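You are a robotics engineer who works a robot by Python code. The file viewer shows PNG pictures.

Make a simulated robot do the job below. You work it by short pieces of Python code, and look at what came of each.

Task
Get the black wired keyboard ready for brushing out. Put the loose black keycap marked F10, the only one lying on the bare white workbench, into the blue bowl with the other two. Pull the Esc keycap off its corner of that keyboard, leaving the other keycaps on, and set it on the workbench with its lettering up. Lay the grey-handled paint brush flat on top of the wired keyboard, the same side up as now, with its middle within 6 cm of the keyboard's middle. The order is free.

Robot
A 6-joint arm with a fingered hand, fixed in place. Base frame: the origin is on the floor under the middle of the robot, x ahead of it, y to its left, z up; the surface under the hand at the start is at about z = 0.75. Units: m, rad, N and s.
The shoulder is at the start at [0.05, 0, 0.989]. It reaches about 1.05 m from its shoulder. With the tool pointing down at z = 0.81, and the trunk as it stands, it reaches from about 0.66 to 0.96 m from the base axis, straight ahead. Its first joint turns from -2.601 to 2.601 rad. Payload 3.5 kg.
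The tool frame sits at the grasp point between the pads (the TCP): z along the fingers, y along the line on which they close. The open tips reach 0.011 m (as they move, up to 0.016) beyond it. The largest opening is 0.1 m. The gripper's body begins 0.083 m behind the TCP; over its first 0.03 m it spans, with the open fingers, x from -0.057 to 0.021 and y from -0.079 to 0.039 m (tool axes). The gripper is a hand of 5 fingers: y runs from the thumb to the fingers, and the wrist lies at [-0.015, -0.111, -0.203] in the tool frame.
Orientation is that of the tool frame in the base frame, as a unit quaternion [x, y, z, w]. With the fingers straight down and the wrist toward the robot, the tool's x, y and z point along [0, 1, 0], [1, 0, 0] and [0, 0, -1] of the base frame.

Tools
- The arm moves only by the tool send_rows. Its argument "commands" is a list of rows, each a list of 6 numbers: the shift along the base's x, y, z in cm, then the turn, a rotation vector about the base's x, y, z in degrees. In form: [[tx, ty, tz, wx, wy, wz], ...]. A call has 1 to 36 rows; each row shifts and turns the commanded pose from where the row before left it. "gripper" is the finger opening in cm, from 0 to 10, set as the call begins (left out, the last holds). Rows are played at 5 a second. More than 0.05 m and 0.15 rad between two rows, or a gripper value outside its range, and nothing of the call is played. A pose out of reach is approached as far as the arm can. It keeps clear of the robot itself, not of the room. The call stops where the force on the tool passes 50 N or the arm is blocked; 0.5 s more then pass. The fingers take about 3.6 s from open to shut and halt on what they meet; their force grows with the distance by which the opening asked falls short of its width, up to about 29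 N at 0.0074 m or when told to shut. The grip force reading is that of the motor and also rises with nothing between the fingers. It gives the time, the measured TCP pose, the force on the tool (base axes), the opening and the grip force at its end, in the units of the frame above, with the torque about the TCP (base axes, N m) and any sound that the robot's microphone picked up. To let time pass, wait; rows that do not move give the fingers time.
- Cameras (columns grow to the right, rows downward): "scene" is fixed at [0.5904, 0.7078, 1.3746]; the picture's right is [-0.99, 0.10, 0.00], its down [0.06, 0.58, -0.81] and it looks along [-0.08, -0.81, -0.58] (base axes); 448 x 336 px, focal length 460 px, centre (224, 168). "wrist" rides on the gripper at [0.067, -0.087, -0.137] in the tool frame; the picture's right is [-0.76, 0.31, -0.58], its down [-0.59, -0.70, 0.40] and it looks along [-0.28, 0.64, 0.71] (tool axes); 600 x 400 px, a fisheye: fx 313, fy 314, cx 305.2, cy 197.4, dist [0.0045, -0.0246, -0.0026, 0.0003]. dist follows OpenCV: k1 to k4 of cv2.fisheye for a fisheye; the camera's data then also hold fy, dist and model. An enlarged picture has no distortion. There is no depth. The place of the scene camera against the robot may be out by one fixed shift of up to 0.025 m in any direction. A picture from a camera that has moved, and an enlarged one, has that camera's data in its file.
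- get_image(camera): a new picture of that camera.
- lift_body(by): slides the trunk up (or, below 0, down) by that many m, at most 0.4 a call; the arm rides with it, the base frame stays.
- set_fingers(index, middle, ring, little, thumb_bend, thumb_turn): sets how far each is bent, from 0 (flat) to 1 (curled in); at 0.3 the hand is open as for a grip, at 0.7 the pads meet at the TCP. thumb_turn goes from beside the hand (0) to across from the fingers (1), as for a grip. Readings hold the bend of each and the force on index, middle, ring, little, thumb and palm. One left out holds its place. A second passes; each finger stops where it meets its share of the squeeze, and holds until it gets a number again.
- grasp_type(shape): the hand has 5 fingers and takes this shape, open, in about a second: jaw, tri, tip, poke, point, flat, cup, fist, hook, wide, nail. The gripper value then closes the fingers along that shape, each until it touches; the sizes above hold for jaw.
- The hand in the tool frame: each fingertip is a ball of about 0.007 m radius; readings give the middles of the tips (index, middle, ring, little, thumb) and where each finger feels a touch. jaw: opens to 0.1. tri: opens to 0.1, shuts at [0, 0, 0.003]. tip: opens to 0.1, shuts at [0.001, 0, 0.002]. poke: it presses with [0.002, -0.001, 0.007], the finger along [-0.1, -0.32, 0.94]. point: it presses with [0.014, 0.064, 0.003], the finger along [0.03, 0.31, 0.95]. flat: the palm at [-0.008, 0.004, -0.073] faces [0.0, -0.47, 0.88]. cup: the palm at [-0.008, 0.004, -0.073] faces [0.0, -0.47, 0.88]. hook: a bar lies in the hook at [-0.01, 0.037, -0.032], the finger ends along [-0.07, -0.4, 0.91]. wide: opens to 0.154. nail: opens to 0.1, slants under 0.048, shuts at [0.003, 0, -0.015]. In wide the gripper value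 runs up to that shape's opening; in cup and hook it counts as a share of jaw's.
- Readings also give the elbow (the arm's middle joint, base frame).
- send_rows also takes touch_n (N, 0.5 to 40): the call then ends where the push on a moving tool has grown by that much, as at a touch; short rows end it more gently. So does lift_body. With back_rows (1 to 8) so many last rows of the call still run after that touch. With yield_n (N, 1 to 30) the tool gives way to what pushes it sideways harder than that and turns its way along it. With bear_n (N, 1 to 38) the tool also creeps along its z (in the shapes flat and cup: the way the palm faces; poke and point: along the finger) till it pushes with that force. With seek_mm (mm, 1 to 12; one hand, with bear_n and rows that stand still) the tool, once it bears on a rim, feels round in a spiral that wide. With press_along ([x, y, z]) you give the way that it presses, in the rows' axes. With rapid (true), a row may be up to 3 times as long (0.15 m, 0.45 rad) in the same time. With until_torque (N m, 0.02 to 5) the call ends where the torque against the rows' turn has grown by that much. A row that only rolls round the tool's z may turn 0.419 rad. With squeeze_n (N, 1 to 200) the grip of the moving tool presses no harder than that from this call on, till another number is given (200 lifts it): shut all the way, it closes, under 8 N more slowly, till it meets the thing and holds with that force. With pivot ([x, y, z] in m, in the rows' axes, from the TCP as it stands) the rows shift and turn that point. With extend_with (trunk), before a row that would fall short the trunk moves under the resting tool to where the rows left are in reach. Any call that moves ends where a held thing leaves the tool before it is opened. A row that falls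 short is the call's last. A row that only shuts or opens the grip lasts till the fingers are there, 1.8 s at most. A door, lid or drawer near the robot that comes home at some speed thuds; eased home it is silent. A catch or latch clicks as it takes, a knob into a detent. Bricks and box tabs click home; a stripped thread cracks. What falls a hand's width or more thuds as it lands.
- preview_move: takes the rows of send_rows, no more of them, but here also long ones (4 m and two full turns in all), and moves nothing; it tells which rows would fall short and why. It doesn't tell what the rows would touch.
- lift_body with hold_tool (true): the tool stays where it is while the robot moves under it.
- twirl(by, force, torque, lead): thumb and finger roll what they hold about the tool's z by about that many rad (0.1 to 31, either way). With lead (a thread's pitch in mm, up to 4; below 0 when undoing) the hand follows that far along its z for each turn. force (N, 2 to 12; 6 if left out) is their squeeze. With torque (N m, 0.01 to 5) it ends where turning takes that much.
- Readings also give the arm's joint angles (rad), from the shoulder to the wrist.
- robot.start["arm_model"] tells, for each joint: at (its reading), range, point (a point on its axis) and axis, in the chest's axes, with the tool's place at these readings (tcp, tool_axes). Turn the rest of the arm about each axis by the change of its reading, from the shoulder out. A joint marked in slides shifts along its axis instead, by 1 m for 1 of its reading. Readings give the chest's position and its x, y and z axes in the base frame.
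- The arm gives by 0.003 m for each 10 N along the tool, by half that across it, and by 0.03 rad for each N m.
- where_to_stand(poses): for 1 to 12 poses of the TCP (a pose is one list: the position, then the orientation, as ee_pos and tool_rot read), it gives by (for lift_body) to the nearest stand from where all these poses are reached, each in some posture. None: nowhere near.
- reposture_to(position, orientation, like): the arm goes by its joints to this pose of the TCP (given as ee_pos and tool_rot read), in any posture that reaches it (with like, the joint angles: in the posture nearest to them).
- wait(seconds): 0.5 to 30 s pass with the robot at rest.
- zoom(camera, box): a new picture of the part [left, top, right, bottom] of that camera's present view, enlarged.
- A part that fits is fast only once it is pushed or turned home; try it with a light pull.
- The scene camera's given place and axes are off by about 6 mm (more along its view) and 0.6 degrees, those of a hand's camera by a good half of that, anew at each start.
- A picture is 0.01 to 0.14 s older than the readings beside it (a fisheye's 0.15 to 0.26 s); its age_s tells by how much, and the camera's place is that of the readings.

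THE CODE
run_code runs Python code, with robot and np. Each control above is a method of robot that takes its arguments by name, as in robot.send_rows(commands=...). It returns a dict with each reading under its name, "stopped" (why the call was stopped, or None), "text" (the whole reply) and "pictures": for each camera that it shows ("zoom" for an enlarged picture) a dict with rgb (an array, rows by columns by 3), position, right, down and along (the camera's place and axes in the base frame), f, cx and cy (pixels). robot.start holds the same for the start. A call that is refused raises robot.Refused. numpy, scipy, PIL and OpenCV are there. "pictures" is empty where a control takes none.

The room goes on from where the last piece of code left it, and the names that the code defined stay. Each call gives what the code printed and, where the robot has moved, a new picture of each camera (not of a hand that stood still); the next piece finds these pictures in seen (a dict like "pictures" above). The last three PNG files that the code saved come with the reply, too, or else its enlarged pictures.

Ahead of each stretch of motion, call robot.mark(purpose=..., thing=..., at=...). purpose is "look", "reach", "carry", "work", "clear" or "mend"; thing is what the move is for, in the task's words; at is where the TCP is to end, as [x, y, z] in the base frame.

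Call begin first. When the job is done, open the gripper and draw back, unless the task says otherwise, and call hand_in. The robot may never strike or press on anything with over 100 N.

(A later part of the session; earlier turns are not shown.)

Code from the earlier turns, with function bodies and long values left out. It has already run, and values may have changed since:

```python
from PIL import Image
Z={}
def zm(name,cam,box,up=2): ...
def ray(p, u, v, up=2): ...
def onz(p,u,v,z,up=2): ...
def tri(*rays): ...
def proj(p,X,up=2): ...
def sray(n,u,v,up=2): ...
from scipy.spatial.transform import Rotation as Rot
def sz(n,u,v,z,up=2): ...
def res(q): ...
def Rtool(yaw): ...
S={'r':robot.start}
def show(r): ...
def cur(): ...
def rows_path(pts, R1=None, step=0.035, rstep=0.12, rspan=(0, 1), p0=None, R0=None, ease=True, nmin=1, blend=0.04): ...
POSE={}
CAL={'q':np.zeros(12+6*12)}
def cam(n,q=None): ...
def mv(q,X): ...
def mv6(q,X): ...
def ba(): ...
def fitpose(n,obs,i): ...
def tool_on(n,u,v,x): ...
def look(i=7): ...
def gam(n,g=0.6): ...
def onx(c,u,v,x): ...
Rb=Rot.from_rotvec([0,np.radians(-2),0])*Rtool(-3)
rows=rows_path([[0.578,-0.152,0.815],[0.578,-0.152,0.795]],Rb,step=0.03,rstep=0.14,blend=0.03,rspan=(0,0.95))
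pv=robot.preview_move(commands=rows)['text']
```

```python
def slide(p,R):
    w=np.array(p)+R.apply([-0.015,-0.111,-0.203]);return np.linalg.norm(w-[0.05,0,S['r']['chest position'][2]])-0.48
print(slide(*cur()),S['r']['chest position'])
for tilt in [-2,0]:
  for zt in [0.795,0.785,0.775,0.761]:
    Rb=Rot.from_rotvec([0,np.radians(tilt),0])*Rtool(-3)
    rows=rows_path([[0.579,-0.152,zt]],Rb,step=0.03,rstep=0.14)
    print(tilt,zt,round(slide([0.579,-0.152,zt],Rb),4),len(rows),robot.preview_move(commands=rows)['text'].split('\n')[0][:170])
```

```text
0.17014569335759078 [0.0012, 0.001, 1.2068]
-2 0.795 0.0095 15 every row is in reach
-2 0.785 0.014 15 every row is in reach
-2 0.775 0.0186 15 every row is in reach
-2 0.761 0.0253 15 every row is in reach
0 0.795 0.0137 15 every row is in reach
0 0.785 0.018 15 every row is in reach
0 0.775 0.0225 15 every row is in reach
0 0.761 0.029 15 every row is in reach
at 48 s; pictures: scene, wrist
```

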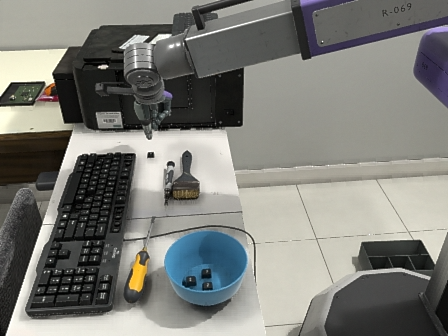

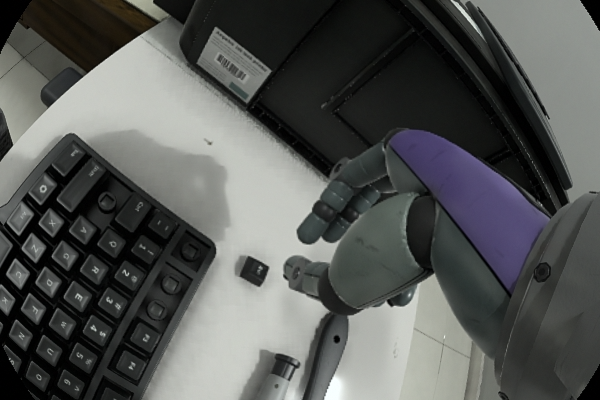

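```python
Rb=Rot.from_rotvec([0,np.radians(-2),0])*Rtool(-3)
rows=rows_path([[0.579,-0.152,0.792]],Rb,step=0.03,rstep=0.14)
show(robot.send_rows(commands=rows,squeeze_n=18))
zm('j1','wrist',[200,170,380,350]);POSE['j1']=9;gam('j1')
zm('j2','scene',[150,125,230,185]);gam('j2')
```

```text
stopped None
time_s 51.8
ee_pos [0.5787, -0.1508, 0.791]
tool_rot [0.725, 0.689, 0.012, 0.015]
wrist_force [-0.5, 0.0, 0.0]
ft_torque [0.04, 0.03, -0.01]
finger_gap 0.0275
gripper_force 0.2
bend [0.5, 0.49, 0.94, 0.97, 0.69, 1.0]
finger forces [0.1, 0.0, 0.1, 0.0, 0.0, 0.0]
fingertips [[0.0062, 0.0329, 0.0041], [-0.0114, 0.0329, 0.0023], [-0.023, -0.0226, -0.0387], [-0.0314, -0.0197, -0.0486], [0.0004, -0.0094, 0.0031]]
joint angles [0.375, 1.112, 0.0, 0.009, 0.438, -0.492, -0.646]
joints allow a turn about the tool's z of [0.0, -2.618]
j1 {'position': array([ 0.4892, -0.0792,  0.9252]), 'right': array([ 0.2452, -0.7691,  0.5902]), 'down': array([-0.7171, -0.5536, -0.4235]), 'along': array([ 0.6524, -0.3194, -0.6873]), 'f': 925.6, 'cx': 353.8, 'cy': 86.0, 'age_s': 0.224, 'rgb': (600, 600, 3)}
j2 {'position': array([0.5904, 0.7078, 1.3746]), 'right': array([-0.9949,  0.1007,  0.    ]), 'down': array([ 0.0584,  0.5773, -0.8144]), 'along': array([-0.082 , -0.8103, -0.5803]), 'f': 2577.8, 'cx': 414.4, 'cy': 240.8, 'age_s': 0.131, 'rgb': (336, 448, 3)}
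at 52 s; pictures: scene, wrist, j1.png, j2.png
```

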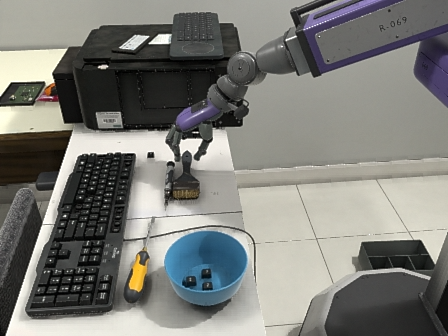

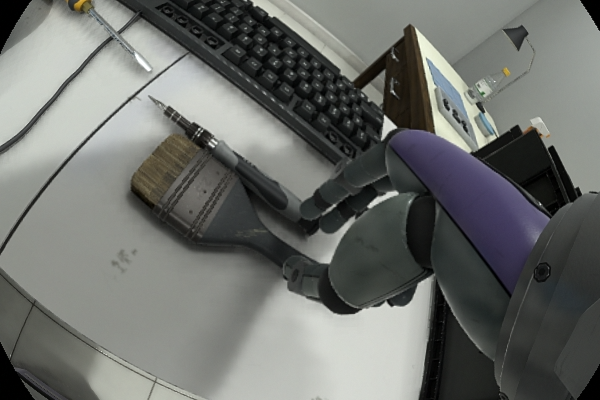

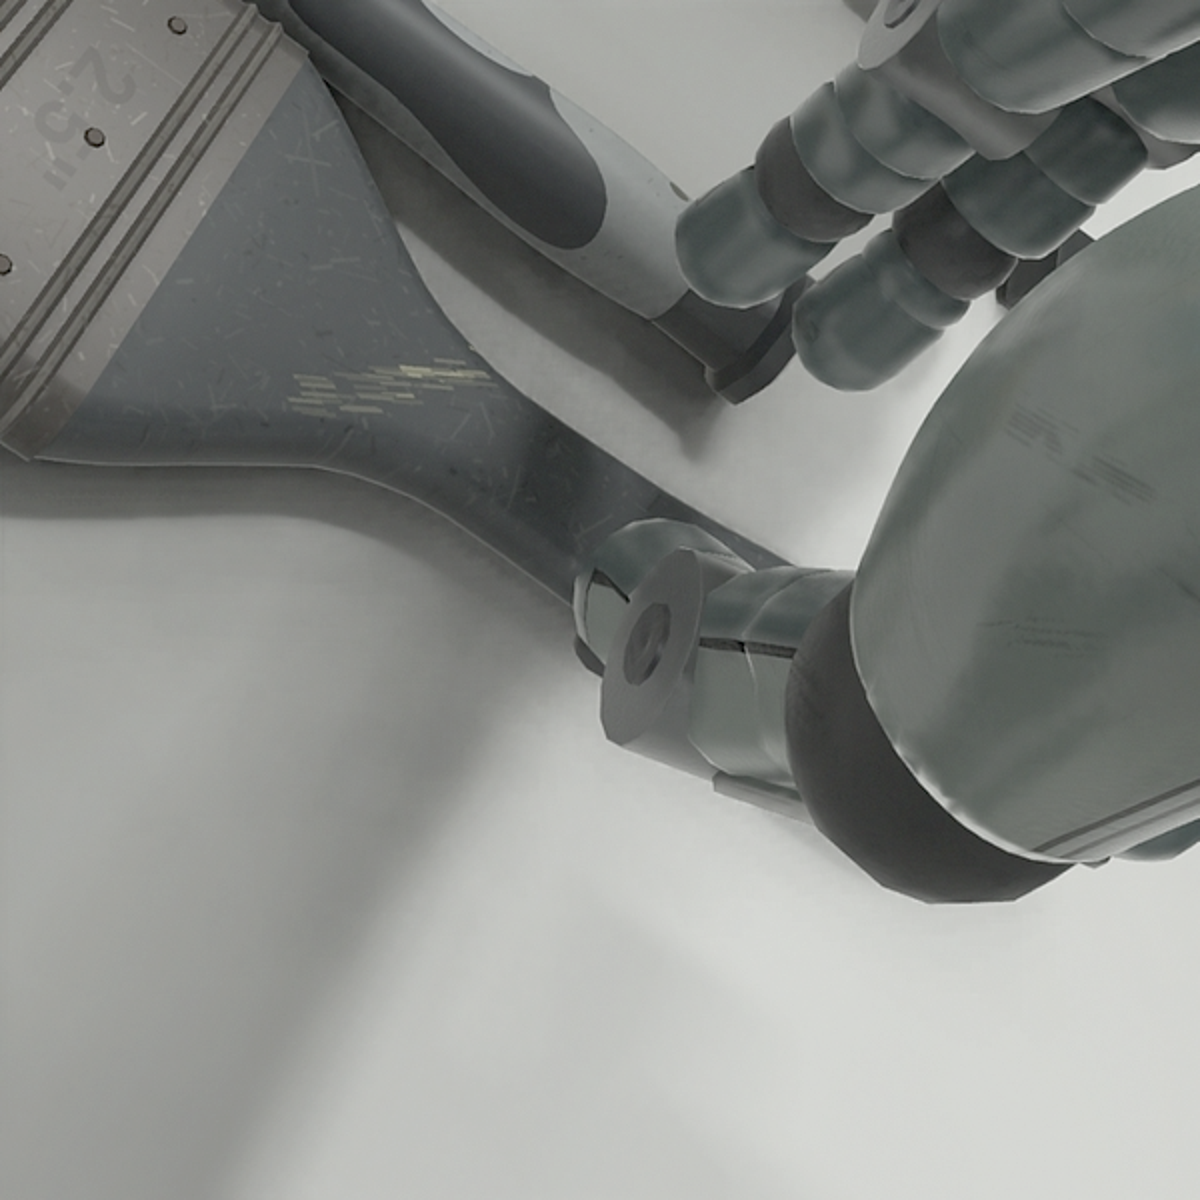

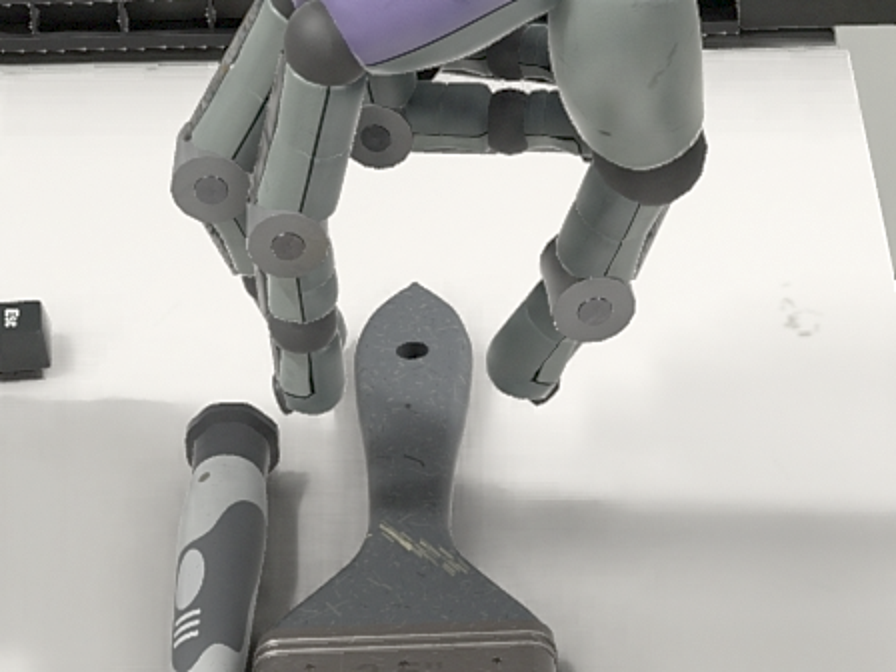

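```python
e=fitpose('j1',{'nail1':(177,25),'nail2':(94,137)},9)
p,R=cur();ft=np.array(S['r']['fingertips'])
for n,a,b,i in [('index',(311,380),(738,243),0),('middle',(313,333),(858,325),1),('thumb',(525,362),(660,607),4)]:
    print(n,tri(ray(cam('j2'),*a),ray(cam('j1'),*b)),p+R.apply(ft[i]))
print('scratch',tri(ray(cam('j2'),405,541),ray(cam('j1'),415,371)))
c=cam('j1')
print('far edge',onx(c,530,402,0.6005),'near bottom',onx(c,470,530,0.585),onx(c,560,595,0.584))
```

```text
[ 0.0008 -0.0001  0.0003 -0.     -0.0001 -0.0002] [ 0.281   0.3882 -0.2414 -0.4011  0.4146 -0.0273  0.1718 -0.0057 -0.0749
 -0.0771]
index (array([ 0.6112, -0.1467,  0.7903]), [array([ 0.0001, -0.0001,  0.0002]), array([-0.0001,  0.0001, -0.0002])]) [ 0.612  -0.1463  0.7881]
middle (array([ 0.6105, -0.1633,  0.7908]), [array([ 0.0003, -0.0003,  0.0005]), array([-0.0003,  0.0003, -0.0005])]) [ 0.611  -0.1639  0.79  ]
thumb (array([ 0.5686, -0.1509,  0.7887]), [array([ 0.0003, -0.0002,  0.0003]), array([-0.0003,  0.0002, -0.0003])]) [ 0.5695 -0.1499  0.7875]
scratch (array([ 0.5944, -0.1283,  0.7623]), [array([-0.0002,  0.0001, -0.0001]), array([ 0.0002, -0.0001,  0.0001])])
far edge [ 0.6005 -0.143   0.7597] near bottom [ 0.585  -0.1436  0.7551] [ 0.584  -0.1567  0.7548]
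at 52 s; pictures: none, as the robot has not moved
```

```python
robot.mark(purpose='reach',thing='grey-handled paint brush',at=[0.5767,-0.1505,0.7625])
rows=[[-0.1,0.07,-0.6,0,0.9,0],[-0.1,0.06,-0.7,0,0.9,0],[-0.03,0.02,-0.7,0,0.8,0],[0,0,-0.5,0,0,0],[0,0,-0.3,0,0,0],[0,0,-0.17,0,0,0]]
show(robot.send_rows(commands=rows,touch_n=3))
zm('k1','wrist',[220,170,380,330]);POSE['k1']=10;gam('k1')
zm('k2','scene',[155,145,215,190]);gam('k2')
```

```text
stopped None
time_s 53.4
ee_pos [0.575, -0.1504, 0.7633]
tool_rot [0.725, 0.689, -0.007, -0.002]
wrist_force [0.5, 0.3, 1.0]
ft_torque [0.03, 0.01, 0.0]
finger_gap 0.0279
gripper_force 0.2
bend [0.49, 0.49, 0.94, 0.97, 0.69, 1.0]
finger forces [0.1, 0.1, 0.0, 0.0, 0.0, 0.1]
fingertips [[0.0062, 0.0329, 0.0041], [-0.0114, 0.0329, 0.0023], [-0.023, -0.0226, -0.0387], [-0.0314, -0.0197, -0.0486], [0.0004, -0.0094, 0.0031]]
joint angles [0.365, 1.077, 0.0, 0.026, 0.382, -0.496, -0.6]
joints allow a turn about the tool's z of [0.0, -2.793]
k1 {'position': array([ 0.4968, -0.0793,  0.9013]), 'right': array([ 0.2756, -0.7678,  0.5785]), 'down': array([-0.737 , -0.5551, -0.3855]), 'along': array([ 0.6171, -0.3201, -0.7189]), 'f': 1076.1, 'cx': 320.5, 'cy': 99.6, 'age_s': 0.213, 'rgb': (600, 600, 3)}
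k2 {'position': array([0.5904, 0.7078, 1.3746]), 'right': array([-0.9949,  0.1007,  0.    ]), 'down': array([ 0.0584,  0.5773, -0.8144]), 'along': array([-0.082 , -0.8103, -0.5803]), 'f': 3437.1, 'cx': 515.2, 'cy': 171.7, 'age_s': 0.12, 'rgb': (336, 448, 3)}
at 53 s; pictures: scene, wrist, k1.png, k2.png
```

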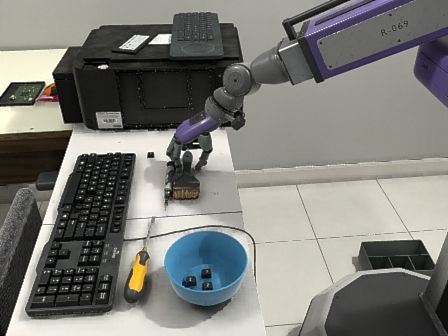

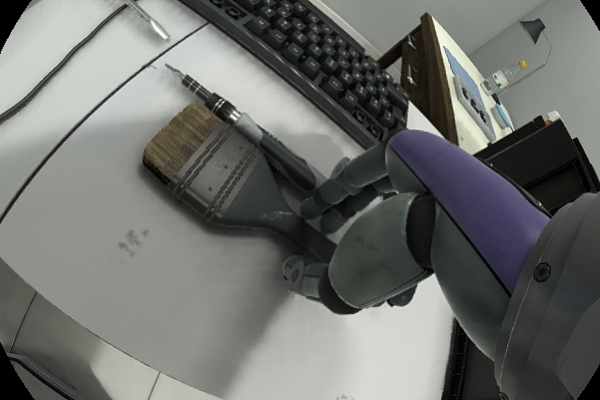

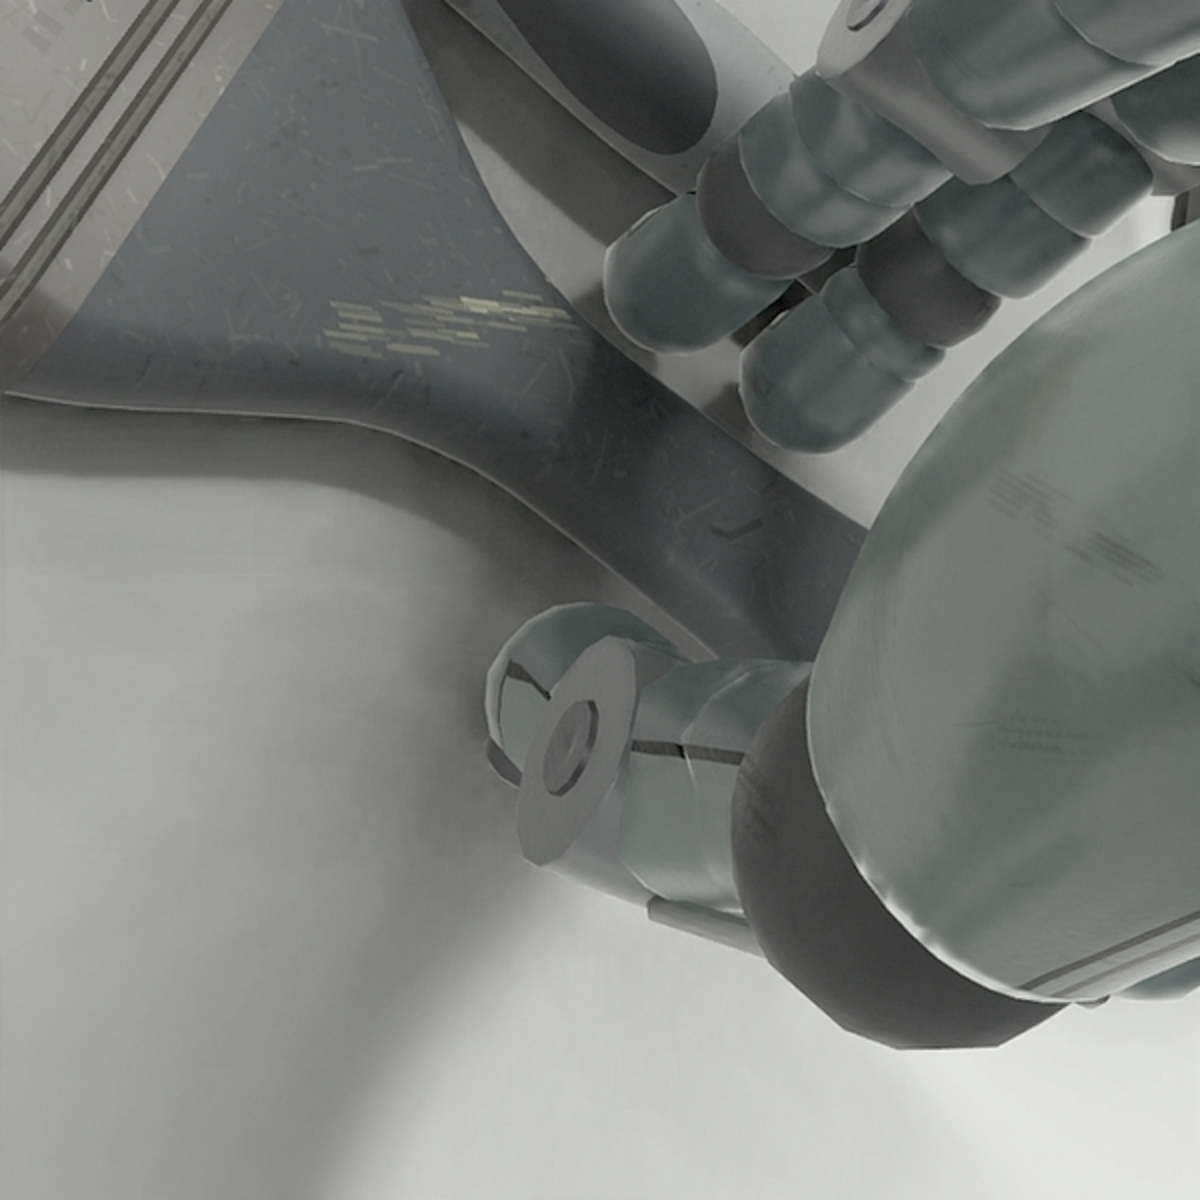

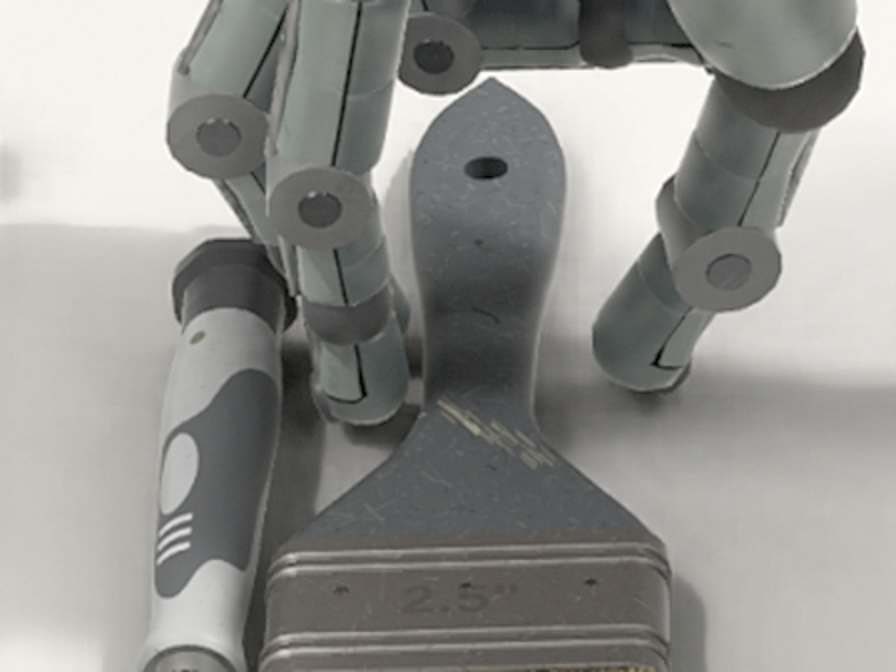

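```python
CAL['q'][72:78]=CAL['q'][66:72]
p,R=cur();ft=np.array(S['r']['fingertips'])
for n,a,b,i in [('index',(362,380),(677,280),0),('thumb',(645,340),(588,703),4)]:
    print(n,tri(ray(cam('k2'),*a),ray(cam('k1'),*b)),p+R.apply(ft[i]))
print('mark on handle',tri(ray(cam('k2'),487,316),ray(cam('k1'),735,528)))
print('scratch',tri(ray(cam('k2'),470,424),ray(cam('k1'),480,304)))
```

```text
index (array([ 0.6105, -0.1459,  0.7606]), [array([ 0.0009, -0.0008,  0.0011]), array([-0.0009,  0.0008, -0.0011])]) [ 0.6081 -0.1459  0.7587]
thumb (array([ 0.5678, -0.1499,  0.7618]), [array([ 0.0013, -0.0008,  0.0011]), array([-0.0013,  0.0008, -0.0011])]) [ 0.5656 -0.1495  0.7603]
mark on handle (array([ 0.5909, -0.1591,  0.7613]), [array([ 0.0007, -0.0006,  0.0009]), array([-0.0007,  0.0006, -0.0009])])
scratch (array([ 0.5945, -0.1284,  0.763 ]), [array([ 0.0006, -0.0005,  0.0006]), array([-0.0006,  0.0005, -0.0006])])
at 53 s; pictures: none, as the robot has not moved
```

```python
show(robot.send_rows(commands=[[0,0,-0.1,0,0,0],[0,0,-0.06,0,0,0],[0,0,-0.04,0,0,0]],touch_n=2.5))
zm('k2','scene',[155,145,215,190]);gam('k2')
```

```text
stopped stopped in row 3: the force on the tool changed by as much as was asked; the commanded pose now lies on the row's line, as far along as the tool got
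time_s 54.8
ee_pos [0.5763, -0.15, 0.7626]
tool_rot [0.724, 0.69, -0.005, 0.0]
wrist_force [0.4, 0.8, 3.3]
ft_torque [-0.02, -0.13, 0.05]
finger_gap 0.0278
gripper_force 1.2
bend [0.49, 0.49, 0.94, 0.97, 0.69, 1.0]
finger forces [0.0, 3.7, 0.0, 0.1, 0.0, 0.0]
fingertips [[0.0062, 0.0329, 0.0041], [-0.0107, 0.0325, 0.0044], [-0.023, -0.0226, -0.0387], [-0.0314, -0.0197, -0.0486], [0.0007, -0.0087, 0.0016]]
joint angles [0.363, 1.075, 0.0, 0.026, 0.389, -0.49, -0.607]
touch [None, [-0.0066, 0.0351, 0.0117], None, None, None]
joints allow a turn about the tool's z of [0.0, -2.793]
stopped in row 3 the force on the tool changed by as much as was asked; the commanded pose now lies on the row's line, as far along as the tool got
k2 {'position': array([0.5904, 0.7078, 1.3746]), 'right': array([-0.9949,  0.1007,  0.    ]), 'down': array([ 0.0584,  0.5773, -0.8144]), 'along': array([-0.082 , -0.8103, -0.5803]), 'f': 3437.1, 'cx': 515.2, 'cy': 171.7, 'age_s': 0.114, 'rgb': (336, 448, 3)}
at 55 s; pictures: scene, wrist, k2.png
```

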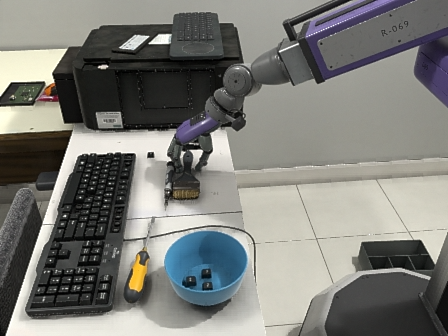

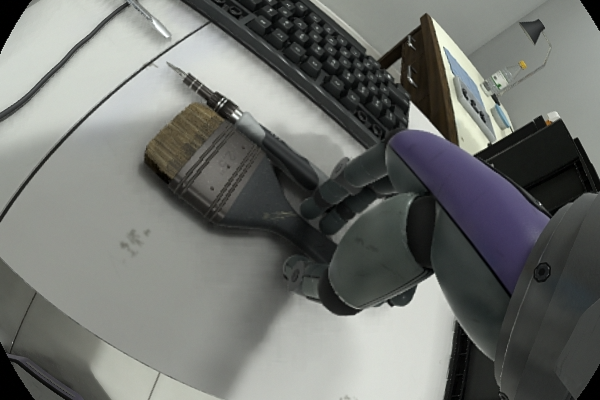

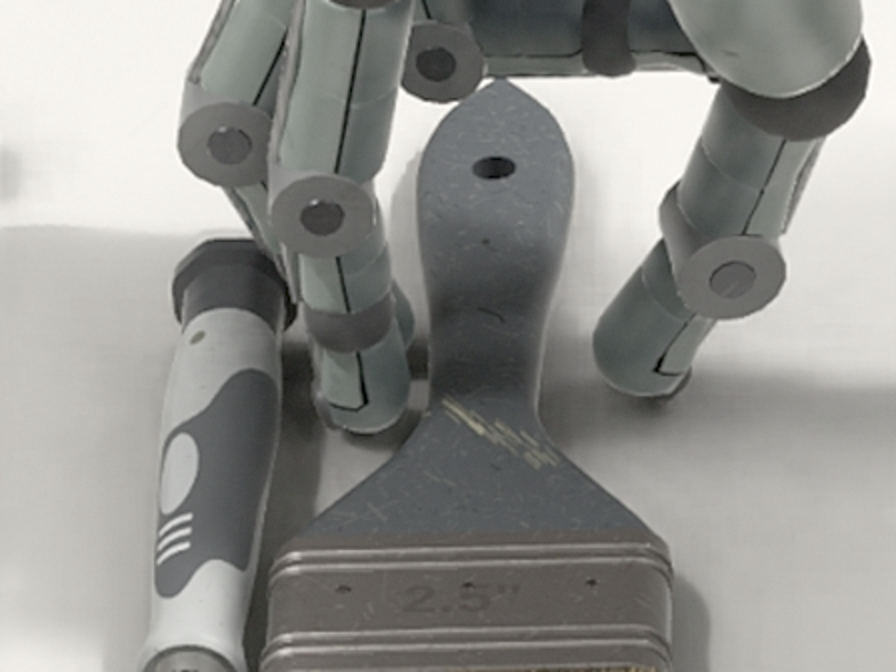

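```python
show(robot.set_fingers(index=0.72,middle=0.72,thumb_bend=0.71))
ff=S['r']['finger forces']
if ff[4]<5:
    show(robot.wait(seconds=1.0))
zm('k1','wrist',[220,170,380,330]);gam('k1')
zm('k2','scene',[155,145,215,190]);gam('k2')
```

```text
stopped None
time_s 56.0
ee_pos [0.5782, -0.1492, 0.7634]
tool_rot [0.725, 0.689, -0.004, 0.001]
wrist_force [0.5, 0.2, 5.6]
ft_torque [-0.02, -0.17, 0.03]
finger_gap 0.0168
gripper_force 5.0
bend [0.52, 0.52, 0.94, 0.97, 0.72, 1.0]
finger forces [2.0, 5.4, 0.1, 0.1, 2.6, 0.0]
fingertips [[0.0079, 0.0277, 0.0055], [-0.0111, 0.029, 0.0043], [-0.023, -0.0226, -0.0387], [-0.0314, -0.0197, -0.0486], [0.0006, -0.0029, 0.0001]]
joint angles [0.363, 1.075, 0.0, 0.026, 0.389, -0.489, -0.607]
mean force [1.2, 0.05, 4.89]
touch [[0.0079, 0.0226, 0.0046], [-0.0082, 0.0303, 0.0117], None, None, [0.0012, 0.0023, 0.0021]]
stopped None
time_s 57.0
ee_pos [0.5781, -0.1492, 0.7634]
tool_rot [0.725, 0.689, -0.004, 0.001]
wrist_force [1.1, -0.5, 5.8]
ft_torque [-0.06, -0.17, -0.02]
finger_gap 0.0166
gripper_force 5.6
bend [0.52, 0.52, 0.94, 0.97, 0.72, 1.0]
finger forces [2.2, 5.2, 0.1, 0.1, 2.8, 0.0]
fingertips [[0.0083, 0.0286, 0.0044], [-0.0111, 0.029, 0.0043], [-0.023, -0.0226, -0.0387], [-0.0314, -0.0197, -0.0486], [0.0006, -0.0029, 0.0001]]
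joint angles [0.365, 1.075, 0.0, 0.026, 0.389, -0.489, -0.607]
mean force [0.85, -0.46, 5.66]
touch [[0.008, 0.0217, 0.0044], [-0.008, 0.0299, 0.0122], None, None, [0.0006, 0.0024, 0.0027]]
k1 {'position': array([ 0.4952, -0.0771,  0.9001]), 'right': array([ 0.271 , -0.7671,  0.5814]), 'down': array([-0.7347, -0.5551, -0.39  ]), 'along': array([ 0.6219, -0.3214, -0.714 ]), 'f': 1076.1, 'cx': 320.5, 'cy': 99.6, 'age_s': 0.198, 'rgb': (600, 600, 3)}
k2 {'position': array([0.5904, 0.7078, 1.3746]), 'right': array([-0.9949,  0.1007,  0.    ]), 'down': array([ 0.0584,  0.5773, -0.8144]), 'along': array([-0.082 , -0.8103, -0.5803]), 'f': 3437.1, 'cx': 515.2, 'cy': 171.7, 'age_s': 0.105, 'rgb': (336, 448, 3)}
at 57 s; pictures: scene, wrist, k1.png, k2.png
```

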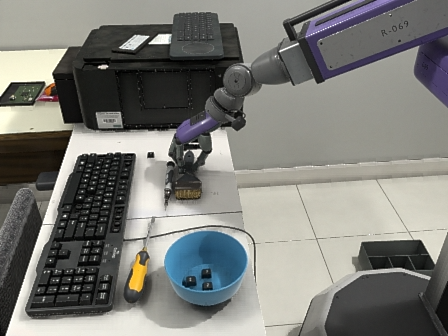

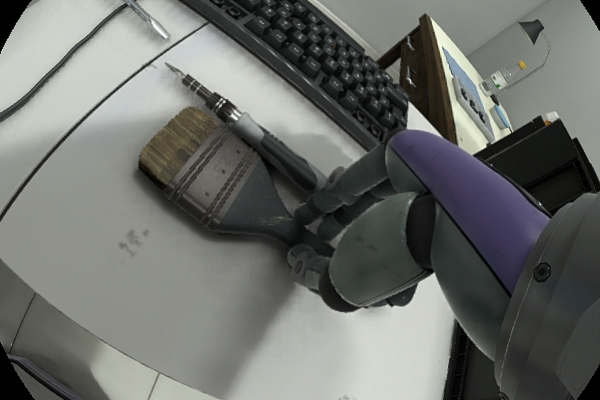

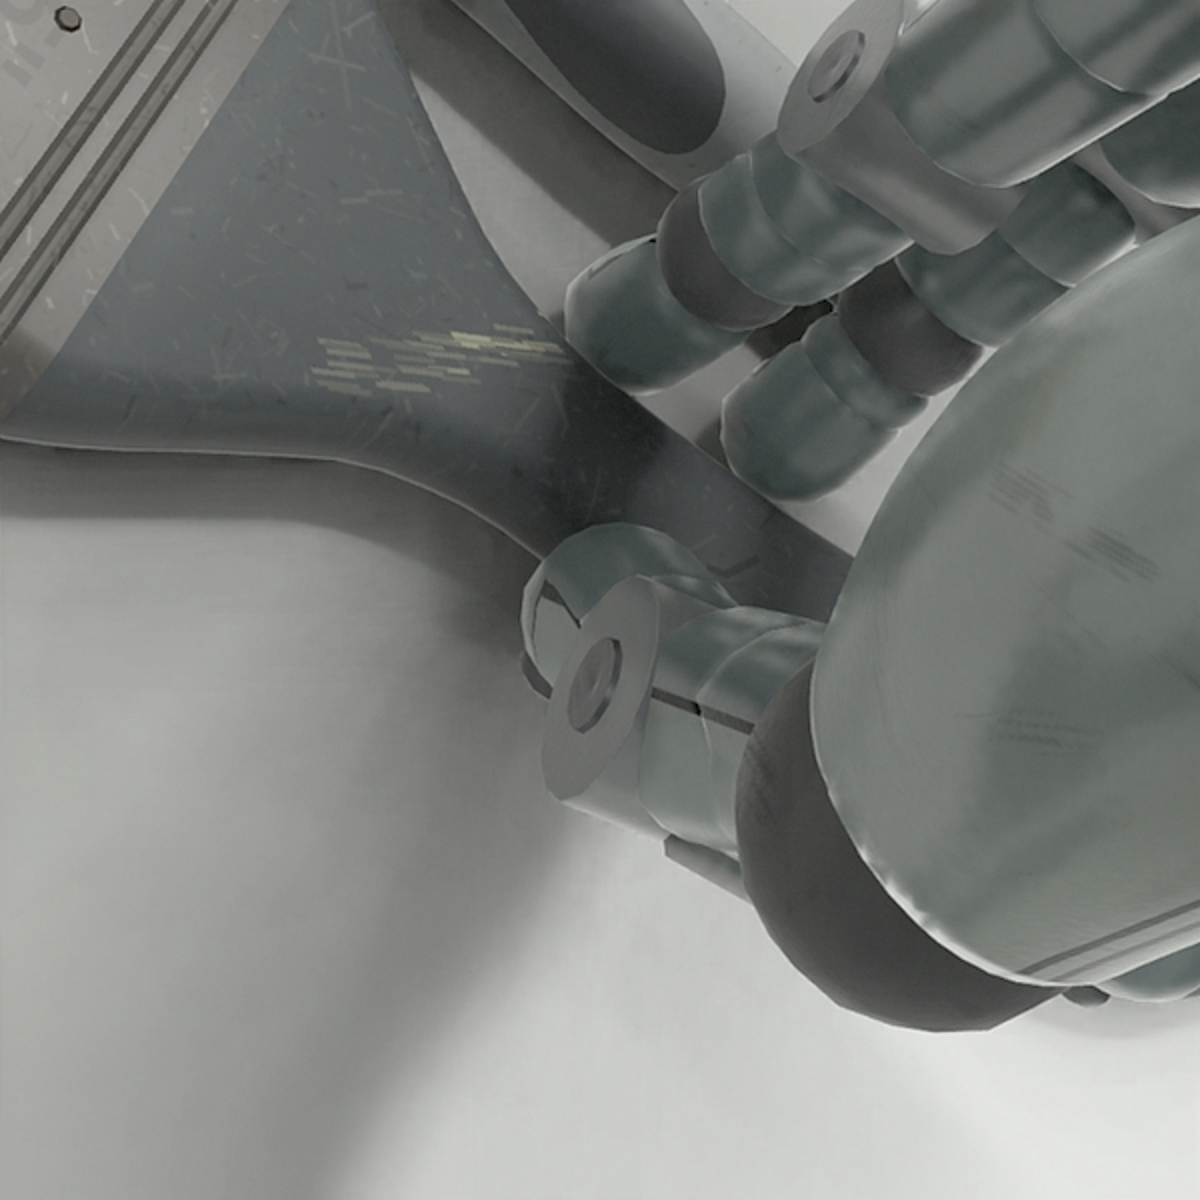

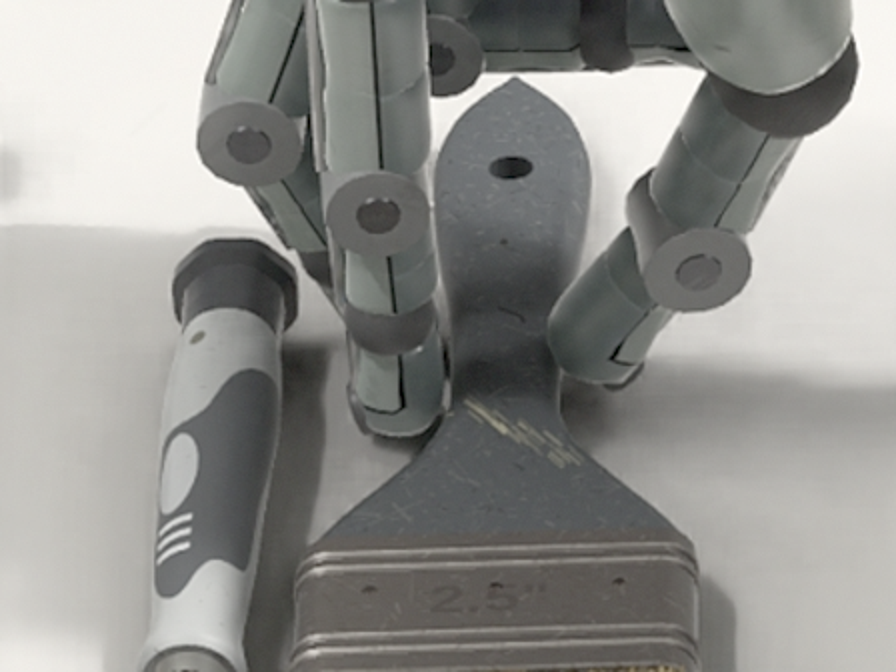

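```python
show(robot.send_rows(commands=[[0,0,0.07,0,-2.2,0]]*2,pivot=[0.029,-0.003,-0.006],squeeze_n=26))
if S['r']['stopped'] is None:
    show(robot.set_fingers(index=0.75,middle=0.75))
zm('k1','wrist',[220,170,380,330]);gam('k1')
zm('k2','scene',[155,145,215,190]);gam('k2')
```

```text
stopped stopped in row 2: the held thing left the tool; the commanded pose is now the measured one
time_s 58.4
ee_pos [0.5777, -0.1501, 0.7625]
tool_rot [0.724, 0.689, 0.024, 0.023]
wrist_force [-1.2, 0.2, 2.4]
ft_torque [0.01, -0.09, 0.06]
finger_gap 0.0158
gripper_force 6.3
bend [0.52, 0.54, 0.94, 0.97, 0.75, 1.0]
finger forces [2.3, 4.7, 0.0, 0.0, 5.5, 0.0]
fingertips [[0.0082, 0.0261, 0.0049], [-0.0123, 0.0259, 0.0056], [-0.023, -0.0226, -0.0387], [-0.0314, -0.0197, -0.0486], [0.0029, -0.0042, 0.0006]]
joint angles [0.379, 1.045, 0.0, 0.019, 0.555, -0.417, -0.766]
touch [[0.0079, 0.0205, 0.0047], [-0.0108, 0.0223, 0.0084], None, None, [0.0023, 0.0012, 0.0029]]
joints allow a turn about the tool's z of [0.0, -2.618]
stopped in row 2 the held thing left the tool; the commanded pose is now the measured one
k1 {'position': array([ 0.4853, -0.0792,  0.8934]), 'right': array([ 0.2274, -0.7707,  0.5953]), 'down': array([-0.702 , -0.5533, -0.4483]), 'along': array([ 0.6749, -0.3159, -0.6669]), 'f': 1076.1, 'cx': 320.5, 'cy': 99.6, 'age_s': 0.203, 'rgb': (600, 600, 3)}
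k2 {'position': array([0.5904, 0.7078, 1.3746]), 'right': array([-0.9949,  0.1007,  0.    ]), 'down': array([ 0.0584,  0.5773, -0.8144]), 'along': array([-0.082 , -0.8103, -0.5803]), 'f': 3437.1, 'cx': 515.2, 'cy': 171.7, 'age_s': 0.109, 'rgb': (336, 448, 3)}
at 58 s; pictures: scene, wrist, k1.png, k2.png
```

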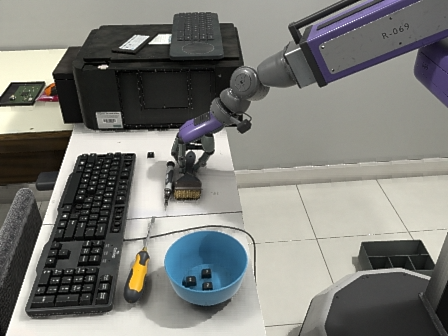

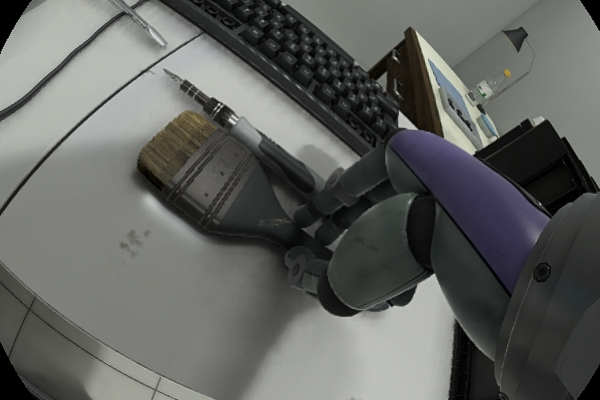

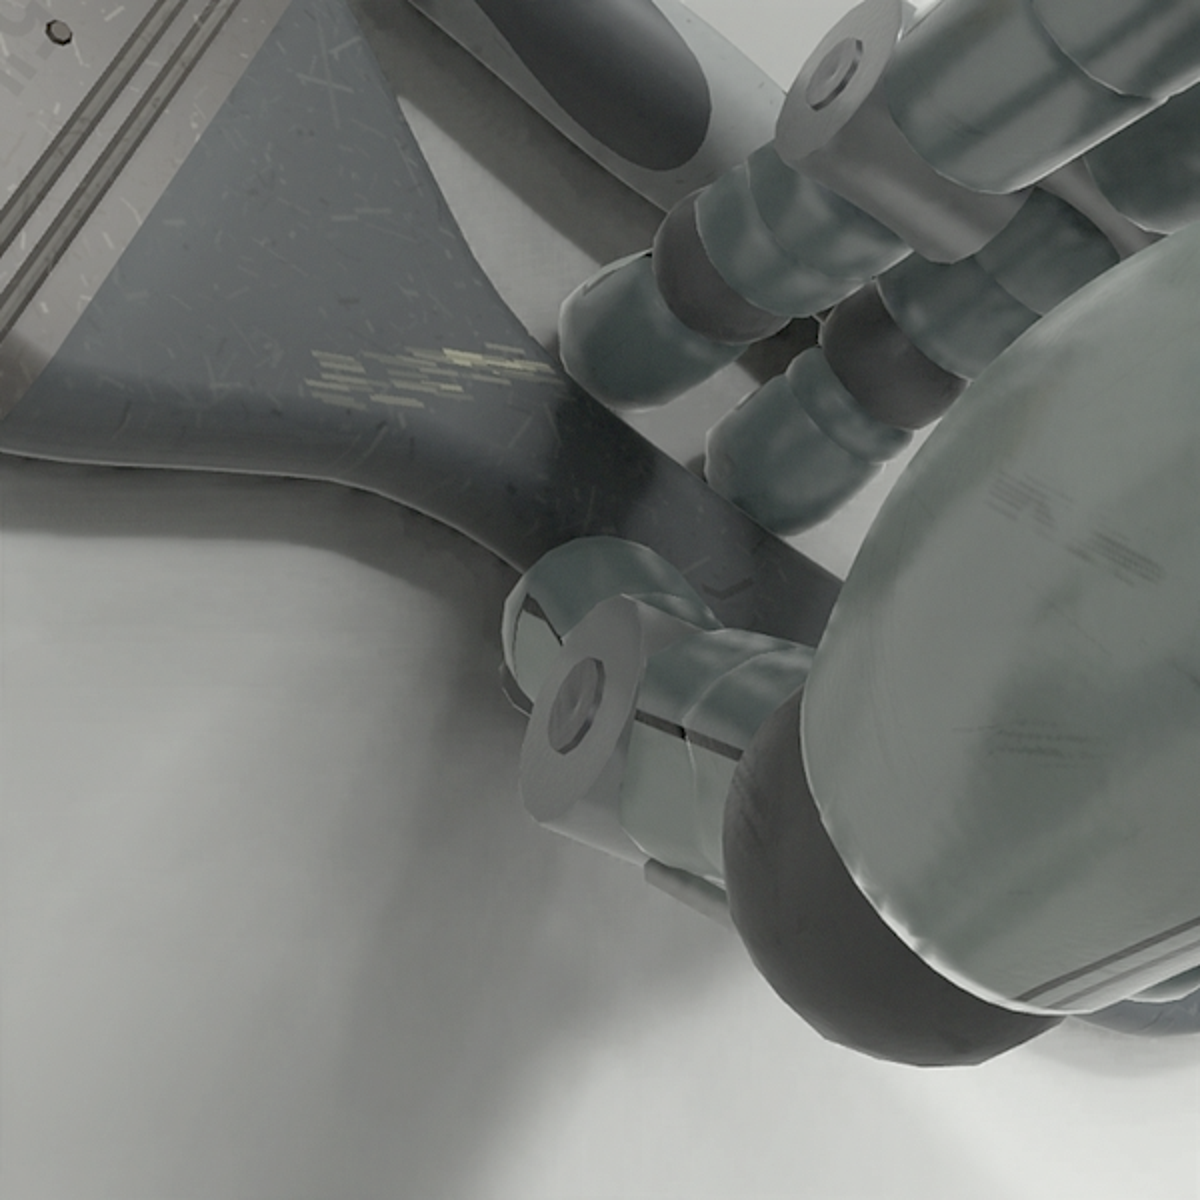

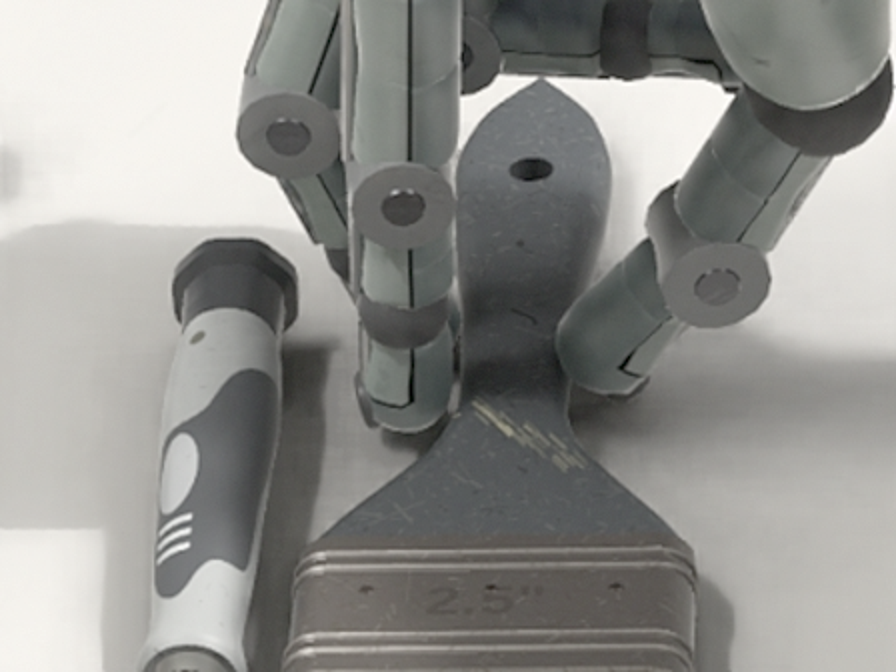

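```python
show(robot.set_fingers(index=0.75,middle=0.75))
zm('k1','wrist',[220,170,380,330]);gam('k1')
zm('k2','scene',[155,145,215,190]);gam('k2')
```

```text
stopped None
time_s 59.4
ee_pos [0.5771, -0.1495, 0.7626]
tool_rot [0.725, 0.688, 0.025, 0.023]
wrist_force [2.2, 1.1, 4.6]
ft_torque [-0.01, -0.08, -0.01]
finger_gap 0.0143
gripper_force 11.2
bend [0.54, 0.55, 0.94, 0.97, 0.73, 1.0]
finger forces [5.8, 6.2, 0.0, 0.0, 11.2, 0.1]
fingertips [[0.0075, 0.0233, 0.0054], [-0.0111, 0.0235, 0.0067], [-0.023, -0.0226, -0.0387], [-0.0314, -0.0197, -0.0486], [0.0009, -0.0055, -0.0006]]
joint angles [0.377, 1.047, 0.0, 0.019, 0.553, -0.417, -0.761]
mean force [0.74, 0.19, 4.17]
touch [[0.0064, 0.0188, 0.0057], [-0.0111, 0.0202, 0.008], None, None, [0.001, 0.0002, 0.0029]]
k1 {'position': array([ 0.4855, -0.0793,  0.8936]), 'right': array([ 0.227 , -0.7714,  0.5944]), 'down': array([-0.7021, -0.5527, -0.4491]), 'along': array([ 0.6749, -0.3154, -0.6671]), 'f': 1076.1, 'cx': 320.5, 'cy': 99.6, 'age_s': 0.206, 'rgb': (600, 600, 3)}
k2 {'position': array([0.5904, 0.7078, 1.3746]), 'right': array([-0.9949,  0.1007,  0.    ]), 'down': array([ 0.0584,  0.5773, -0.8144]), 'along': array([-0.082 , -0.8103, -0.5803]), 'f': 3437.1, 'cx': 515.2, 'cy': 171.7, 'age_s': 0.113, 'rgb': (336, 448, 3)}
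at 59 s; pictures: scene, wrist, k1.png, k2.png
```

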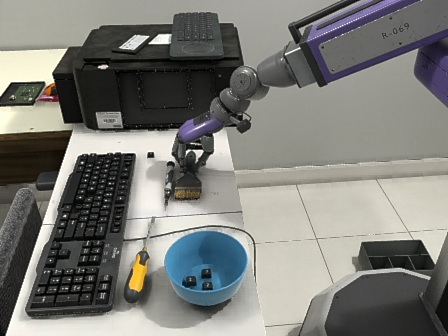

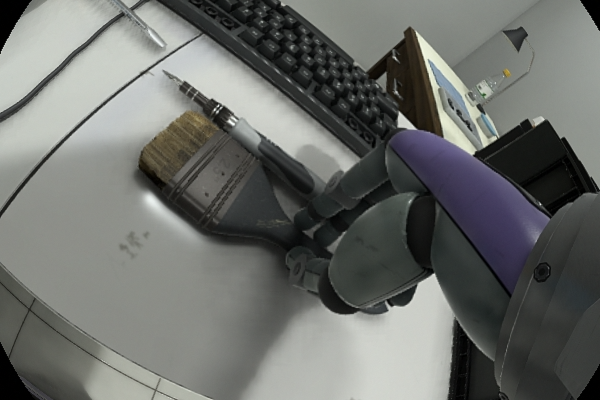

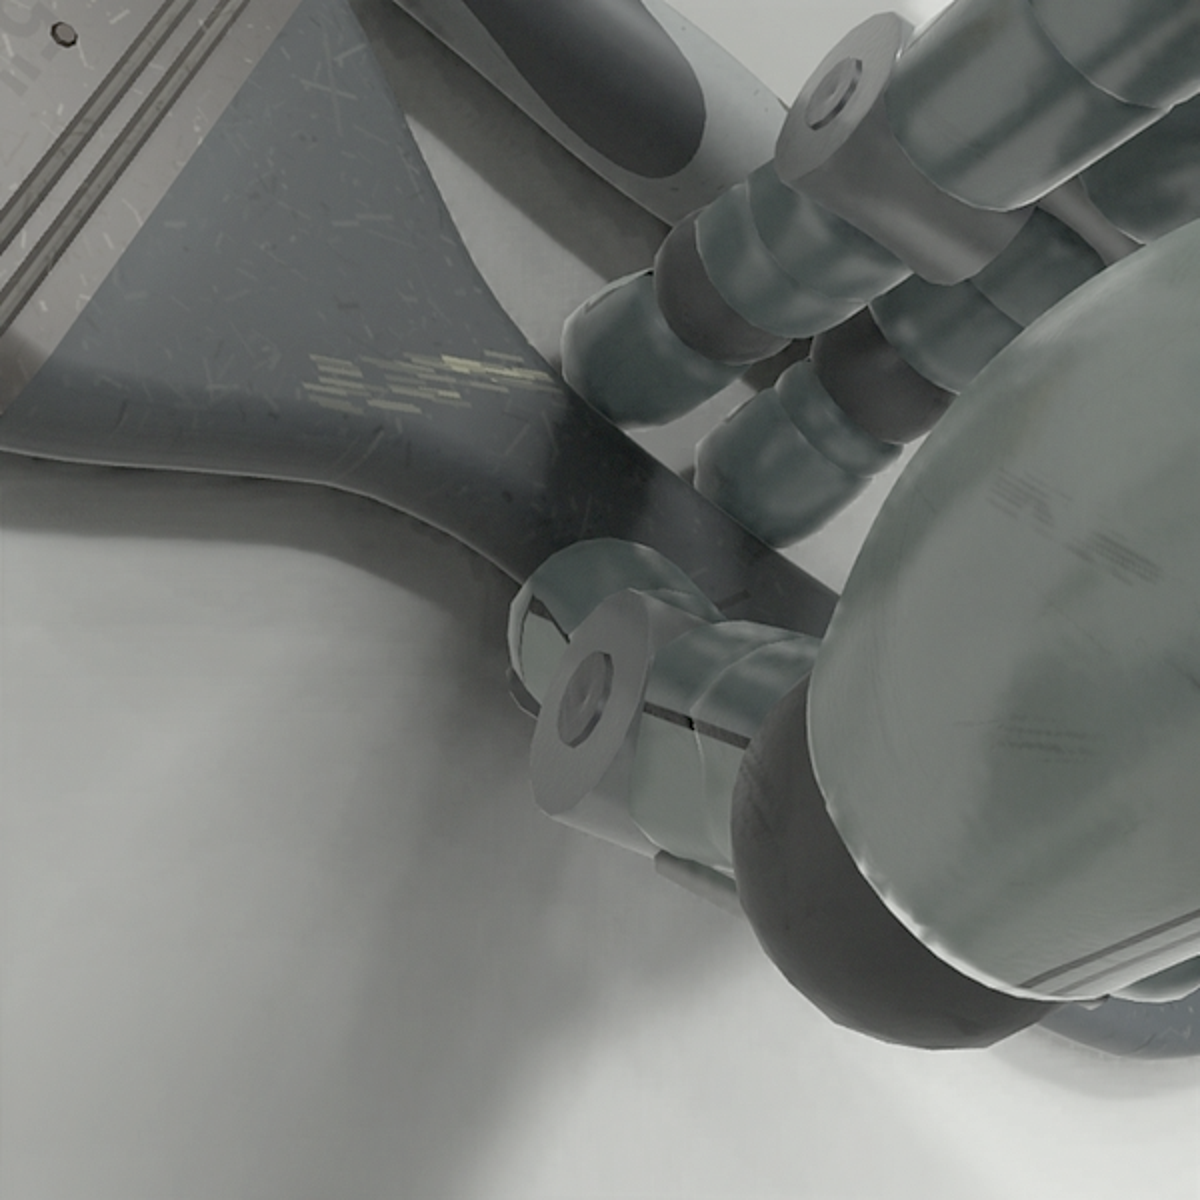

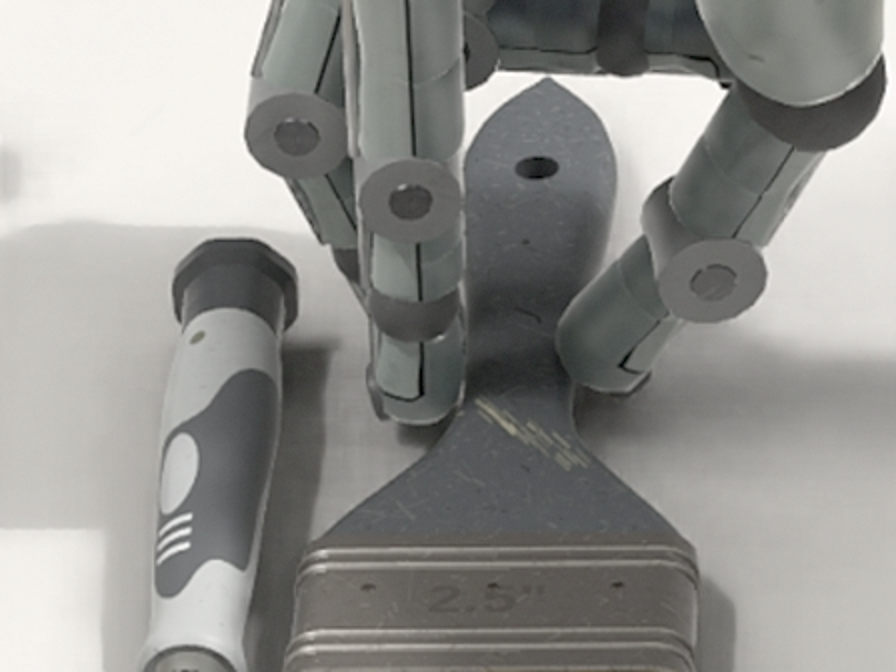

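```python
robot.mark(purpose='carry',thing='grey-handled paint brush',at=[0.78,-0.04,0.79])
zm('l0','wrist',[120,80,400,340]);POSE['l0']=10
zm('l00','scene',[155,135,225,205])
show(robot.send_rows(commands=[[0,0,0.2,0,0,0],[0,0,0.4,0,0,0],[0,0,0.5,0,0,0],[0,0,0.3,0,0,0]]))
zm('l1','wrist',[120,80,400,340]);POSE['l1']=10
zm('l2','scene',[155,135,225,205])
def side(a,b,fn,g=0.6,up=1):
    A=np.concatenate([Z[a]['rgb'],Z[b]['rgb']],1);A=(255*(A/255.)**g).astype(np.uint8);im=Image.fromarray(A);im.resize((int(im.width*up),int(im.height*up)),Image.BICUBIC).save(fn)
zm('k1','wrist',[220,170,380,330]);gam('k1')
side('l0','l1','cmp1.png');side('l00','l2','cmp2.png',up=2)
```

```text
l0 {'position': array([ 0.4855, -0.0793,  0.8936]), 'right': array([ 0.227 , -0.7714,  0.5944]), 'down': array([-0.7021, -0.5527, -0.4491]), 'along': array([ 0.6749, -0.3154, -0.6671]), 'f': 557.5, 'cx': 411.8, 'cy': 267.8, 'age_s': 0.206, 'rgb': (600, 600, 3)}
l00 {'position': array([0.5904, 0.7078, 1.3746]), 'right': array([-0.9949,  0.1007,  0.    ]), 'down': array([ 0.0584,  0.5773, -0.8144]), 'along': array([-0.082 , -0.8103, -0.5803]), 'f': 2209.5, 'cx': 387.2, 'cy': 158.4, 'age_s': 0.113, 'rgb': (336, 448, 3)}
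stopped stopped in row 4: the held thing left the tool; the commanded pose is now the measured one
time_s 60.6
ee_pos [0.5783, -0.1515, 0.7759]
tool_rot [0.724, 0.689, 0.025, 0.023]
wrist_force [-0.8, -0.3, -0.6]
ft_torque [-0.02, 0.01, -0.03]
finger_gap 0.0003
gripper_force 0.0
bend [0.65, 0.66, 0.94, 0.97, 0.76, 1.0]
finger forces [0.1, 0.0, 0.0, 0.0, 0.0, 0.1]
fingertips [[0.0071, 0.0163, 0.0027], [-0.0113, 0.0112, 0.0043], [-0.023, -0.0226, -0.0387], [-0.0314, -0.0197, -0.0486], [0.0018, 0.0058, -0.0037]]
joint angles [0.382, 1.072, 0.0, 0.014, 0.527, -0.442, -0.737]
joints allow a turn about the tool's z of [0.0, -2.618]
stopped in row 4 the held thing left the tool; the commanded pose is now the measured one
l1 {'position': array([ 0.4865, -0.0822,  0.9067]), 'right': array([ 0.2304, -0.7716,  0.5929]), 'down': array([-0.7046, -0.5526, -0.4452]), 'along': array([ 0.6712, -0.3151, -0.671 ]), 'f': 557.5, 'cx': 411.8, 'cy': 267.8, 'age_s': 0.226, 'rgb': (600, 600, 3)}
l2 {'position': array([0.5904, 0.7078, 1.3746]), 'right': array([-0.9949,  0.1007,  0.    ]), 'down': array([ 0.0584,  0.5773, -0.8144]), 'along': array([-0.082 , -0.8103, -0.5803]), 'f': 2209.5, 'cx': 387.2, 'cy': 158.4, 'age_s': 0.133, 'rgb': (336, 448, 3)}
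k1 {'position': array([ 0.4865, -0.0822,  0.9067]), 'right': array([ 0.2304, -0.7716,  0.5929]), 'down': array([-0.7046, -0.5526, -0.4452]), 'along': array([ 0.6712, -0.3151, -0.671 ]), 'f': 1076.1, 'cx': 320.5, 'cy': 99.6, 'age_s': 0.226, 'rgb': (600, 600, 3)}
at 61 s; pictures: scene, wrist, k1.png, cmp1.png, cmp2.png
```

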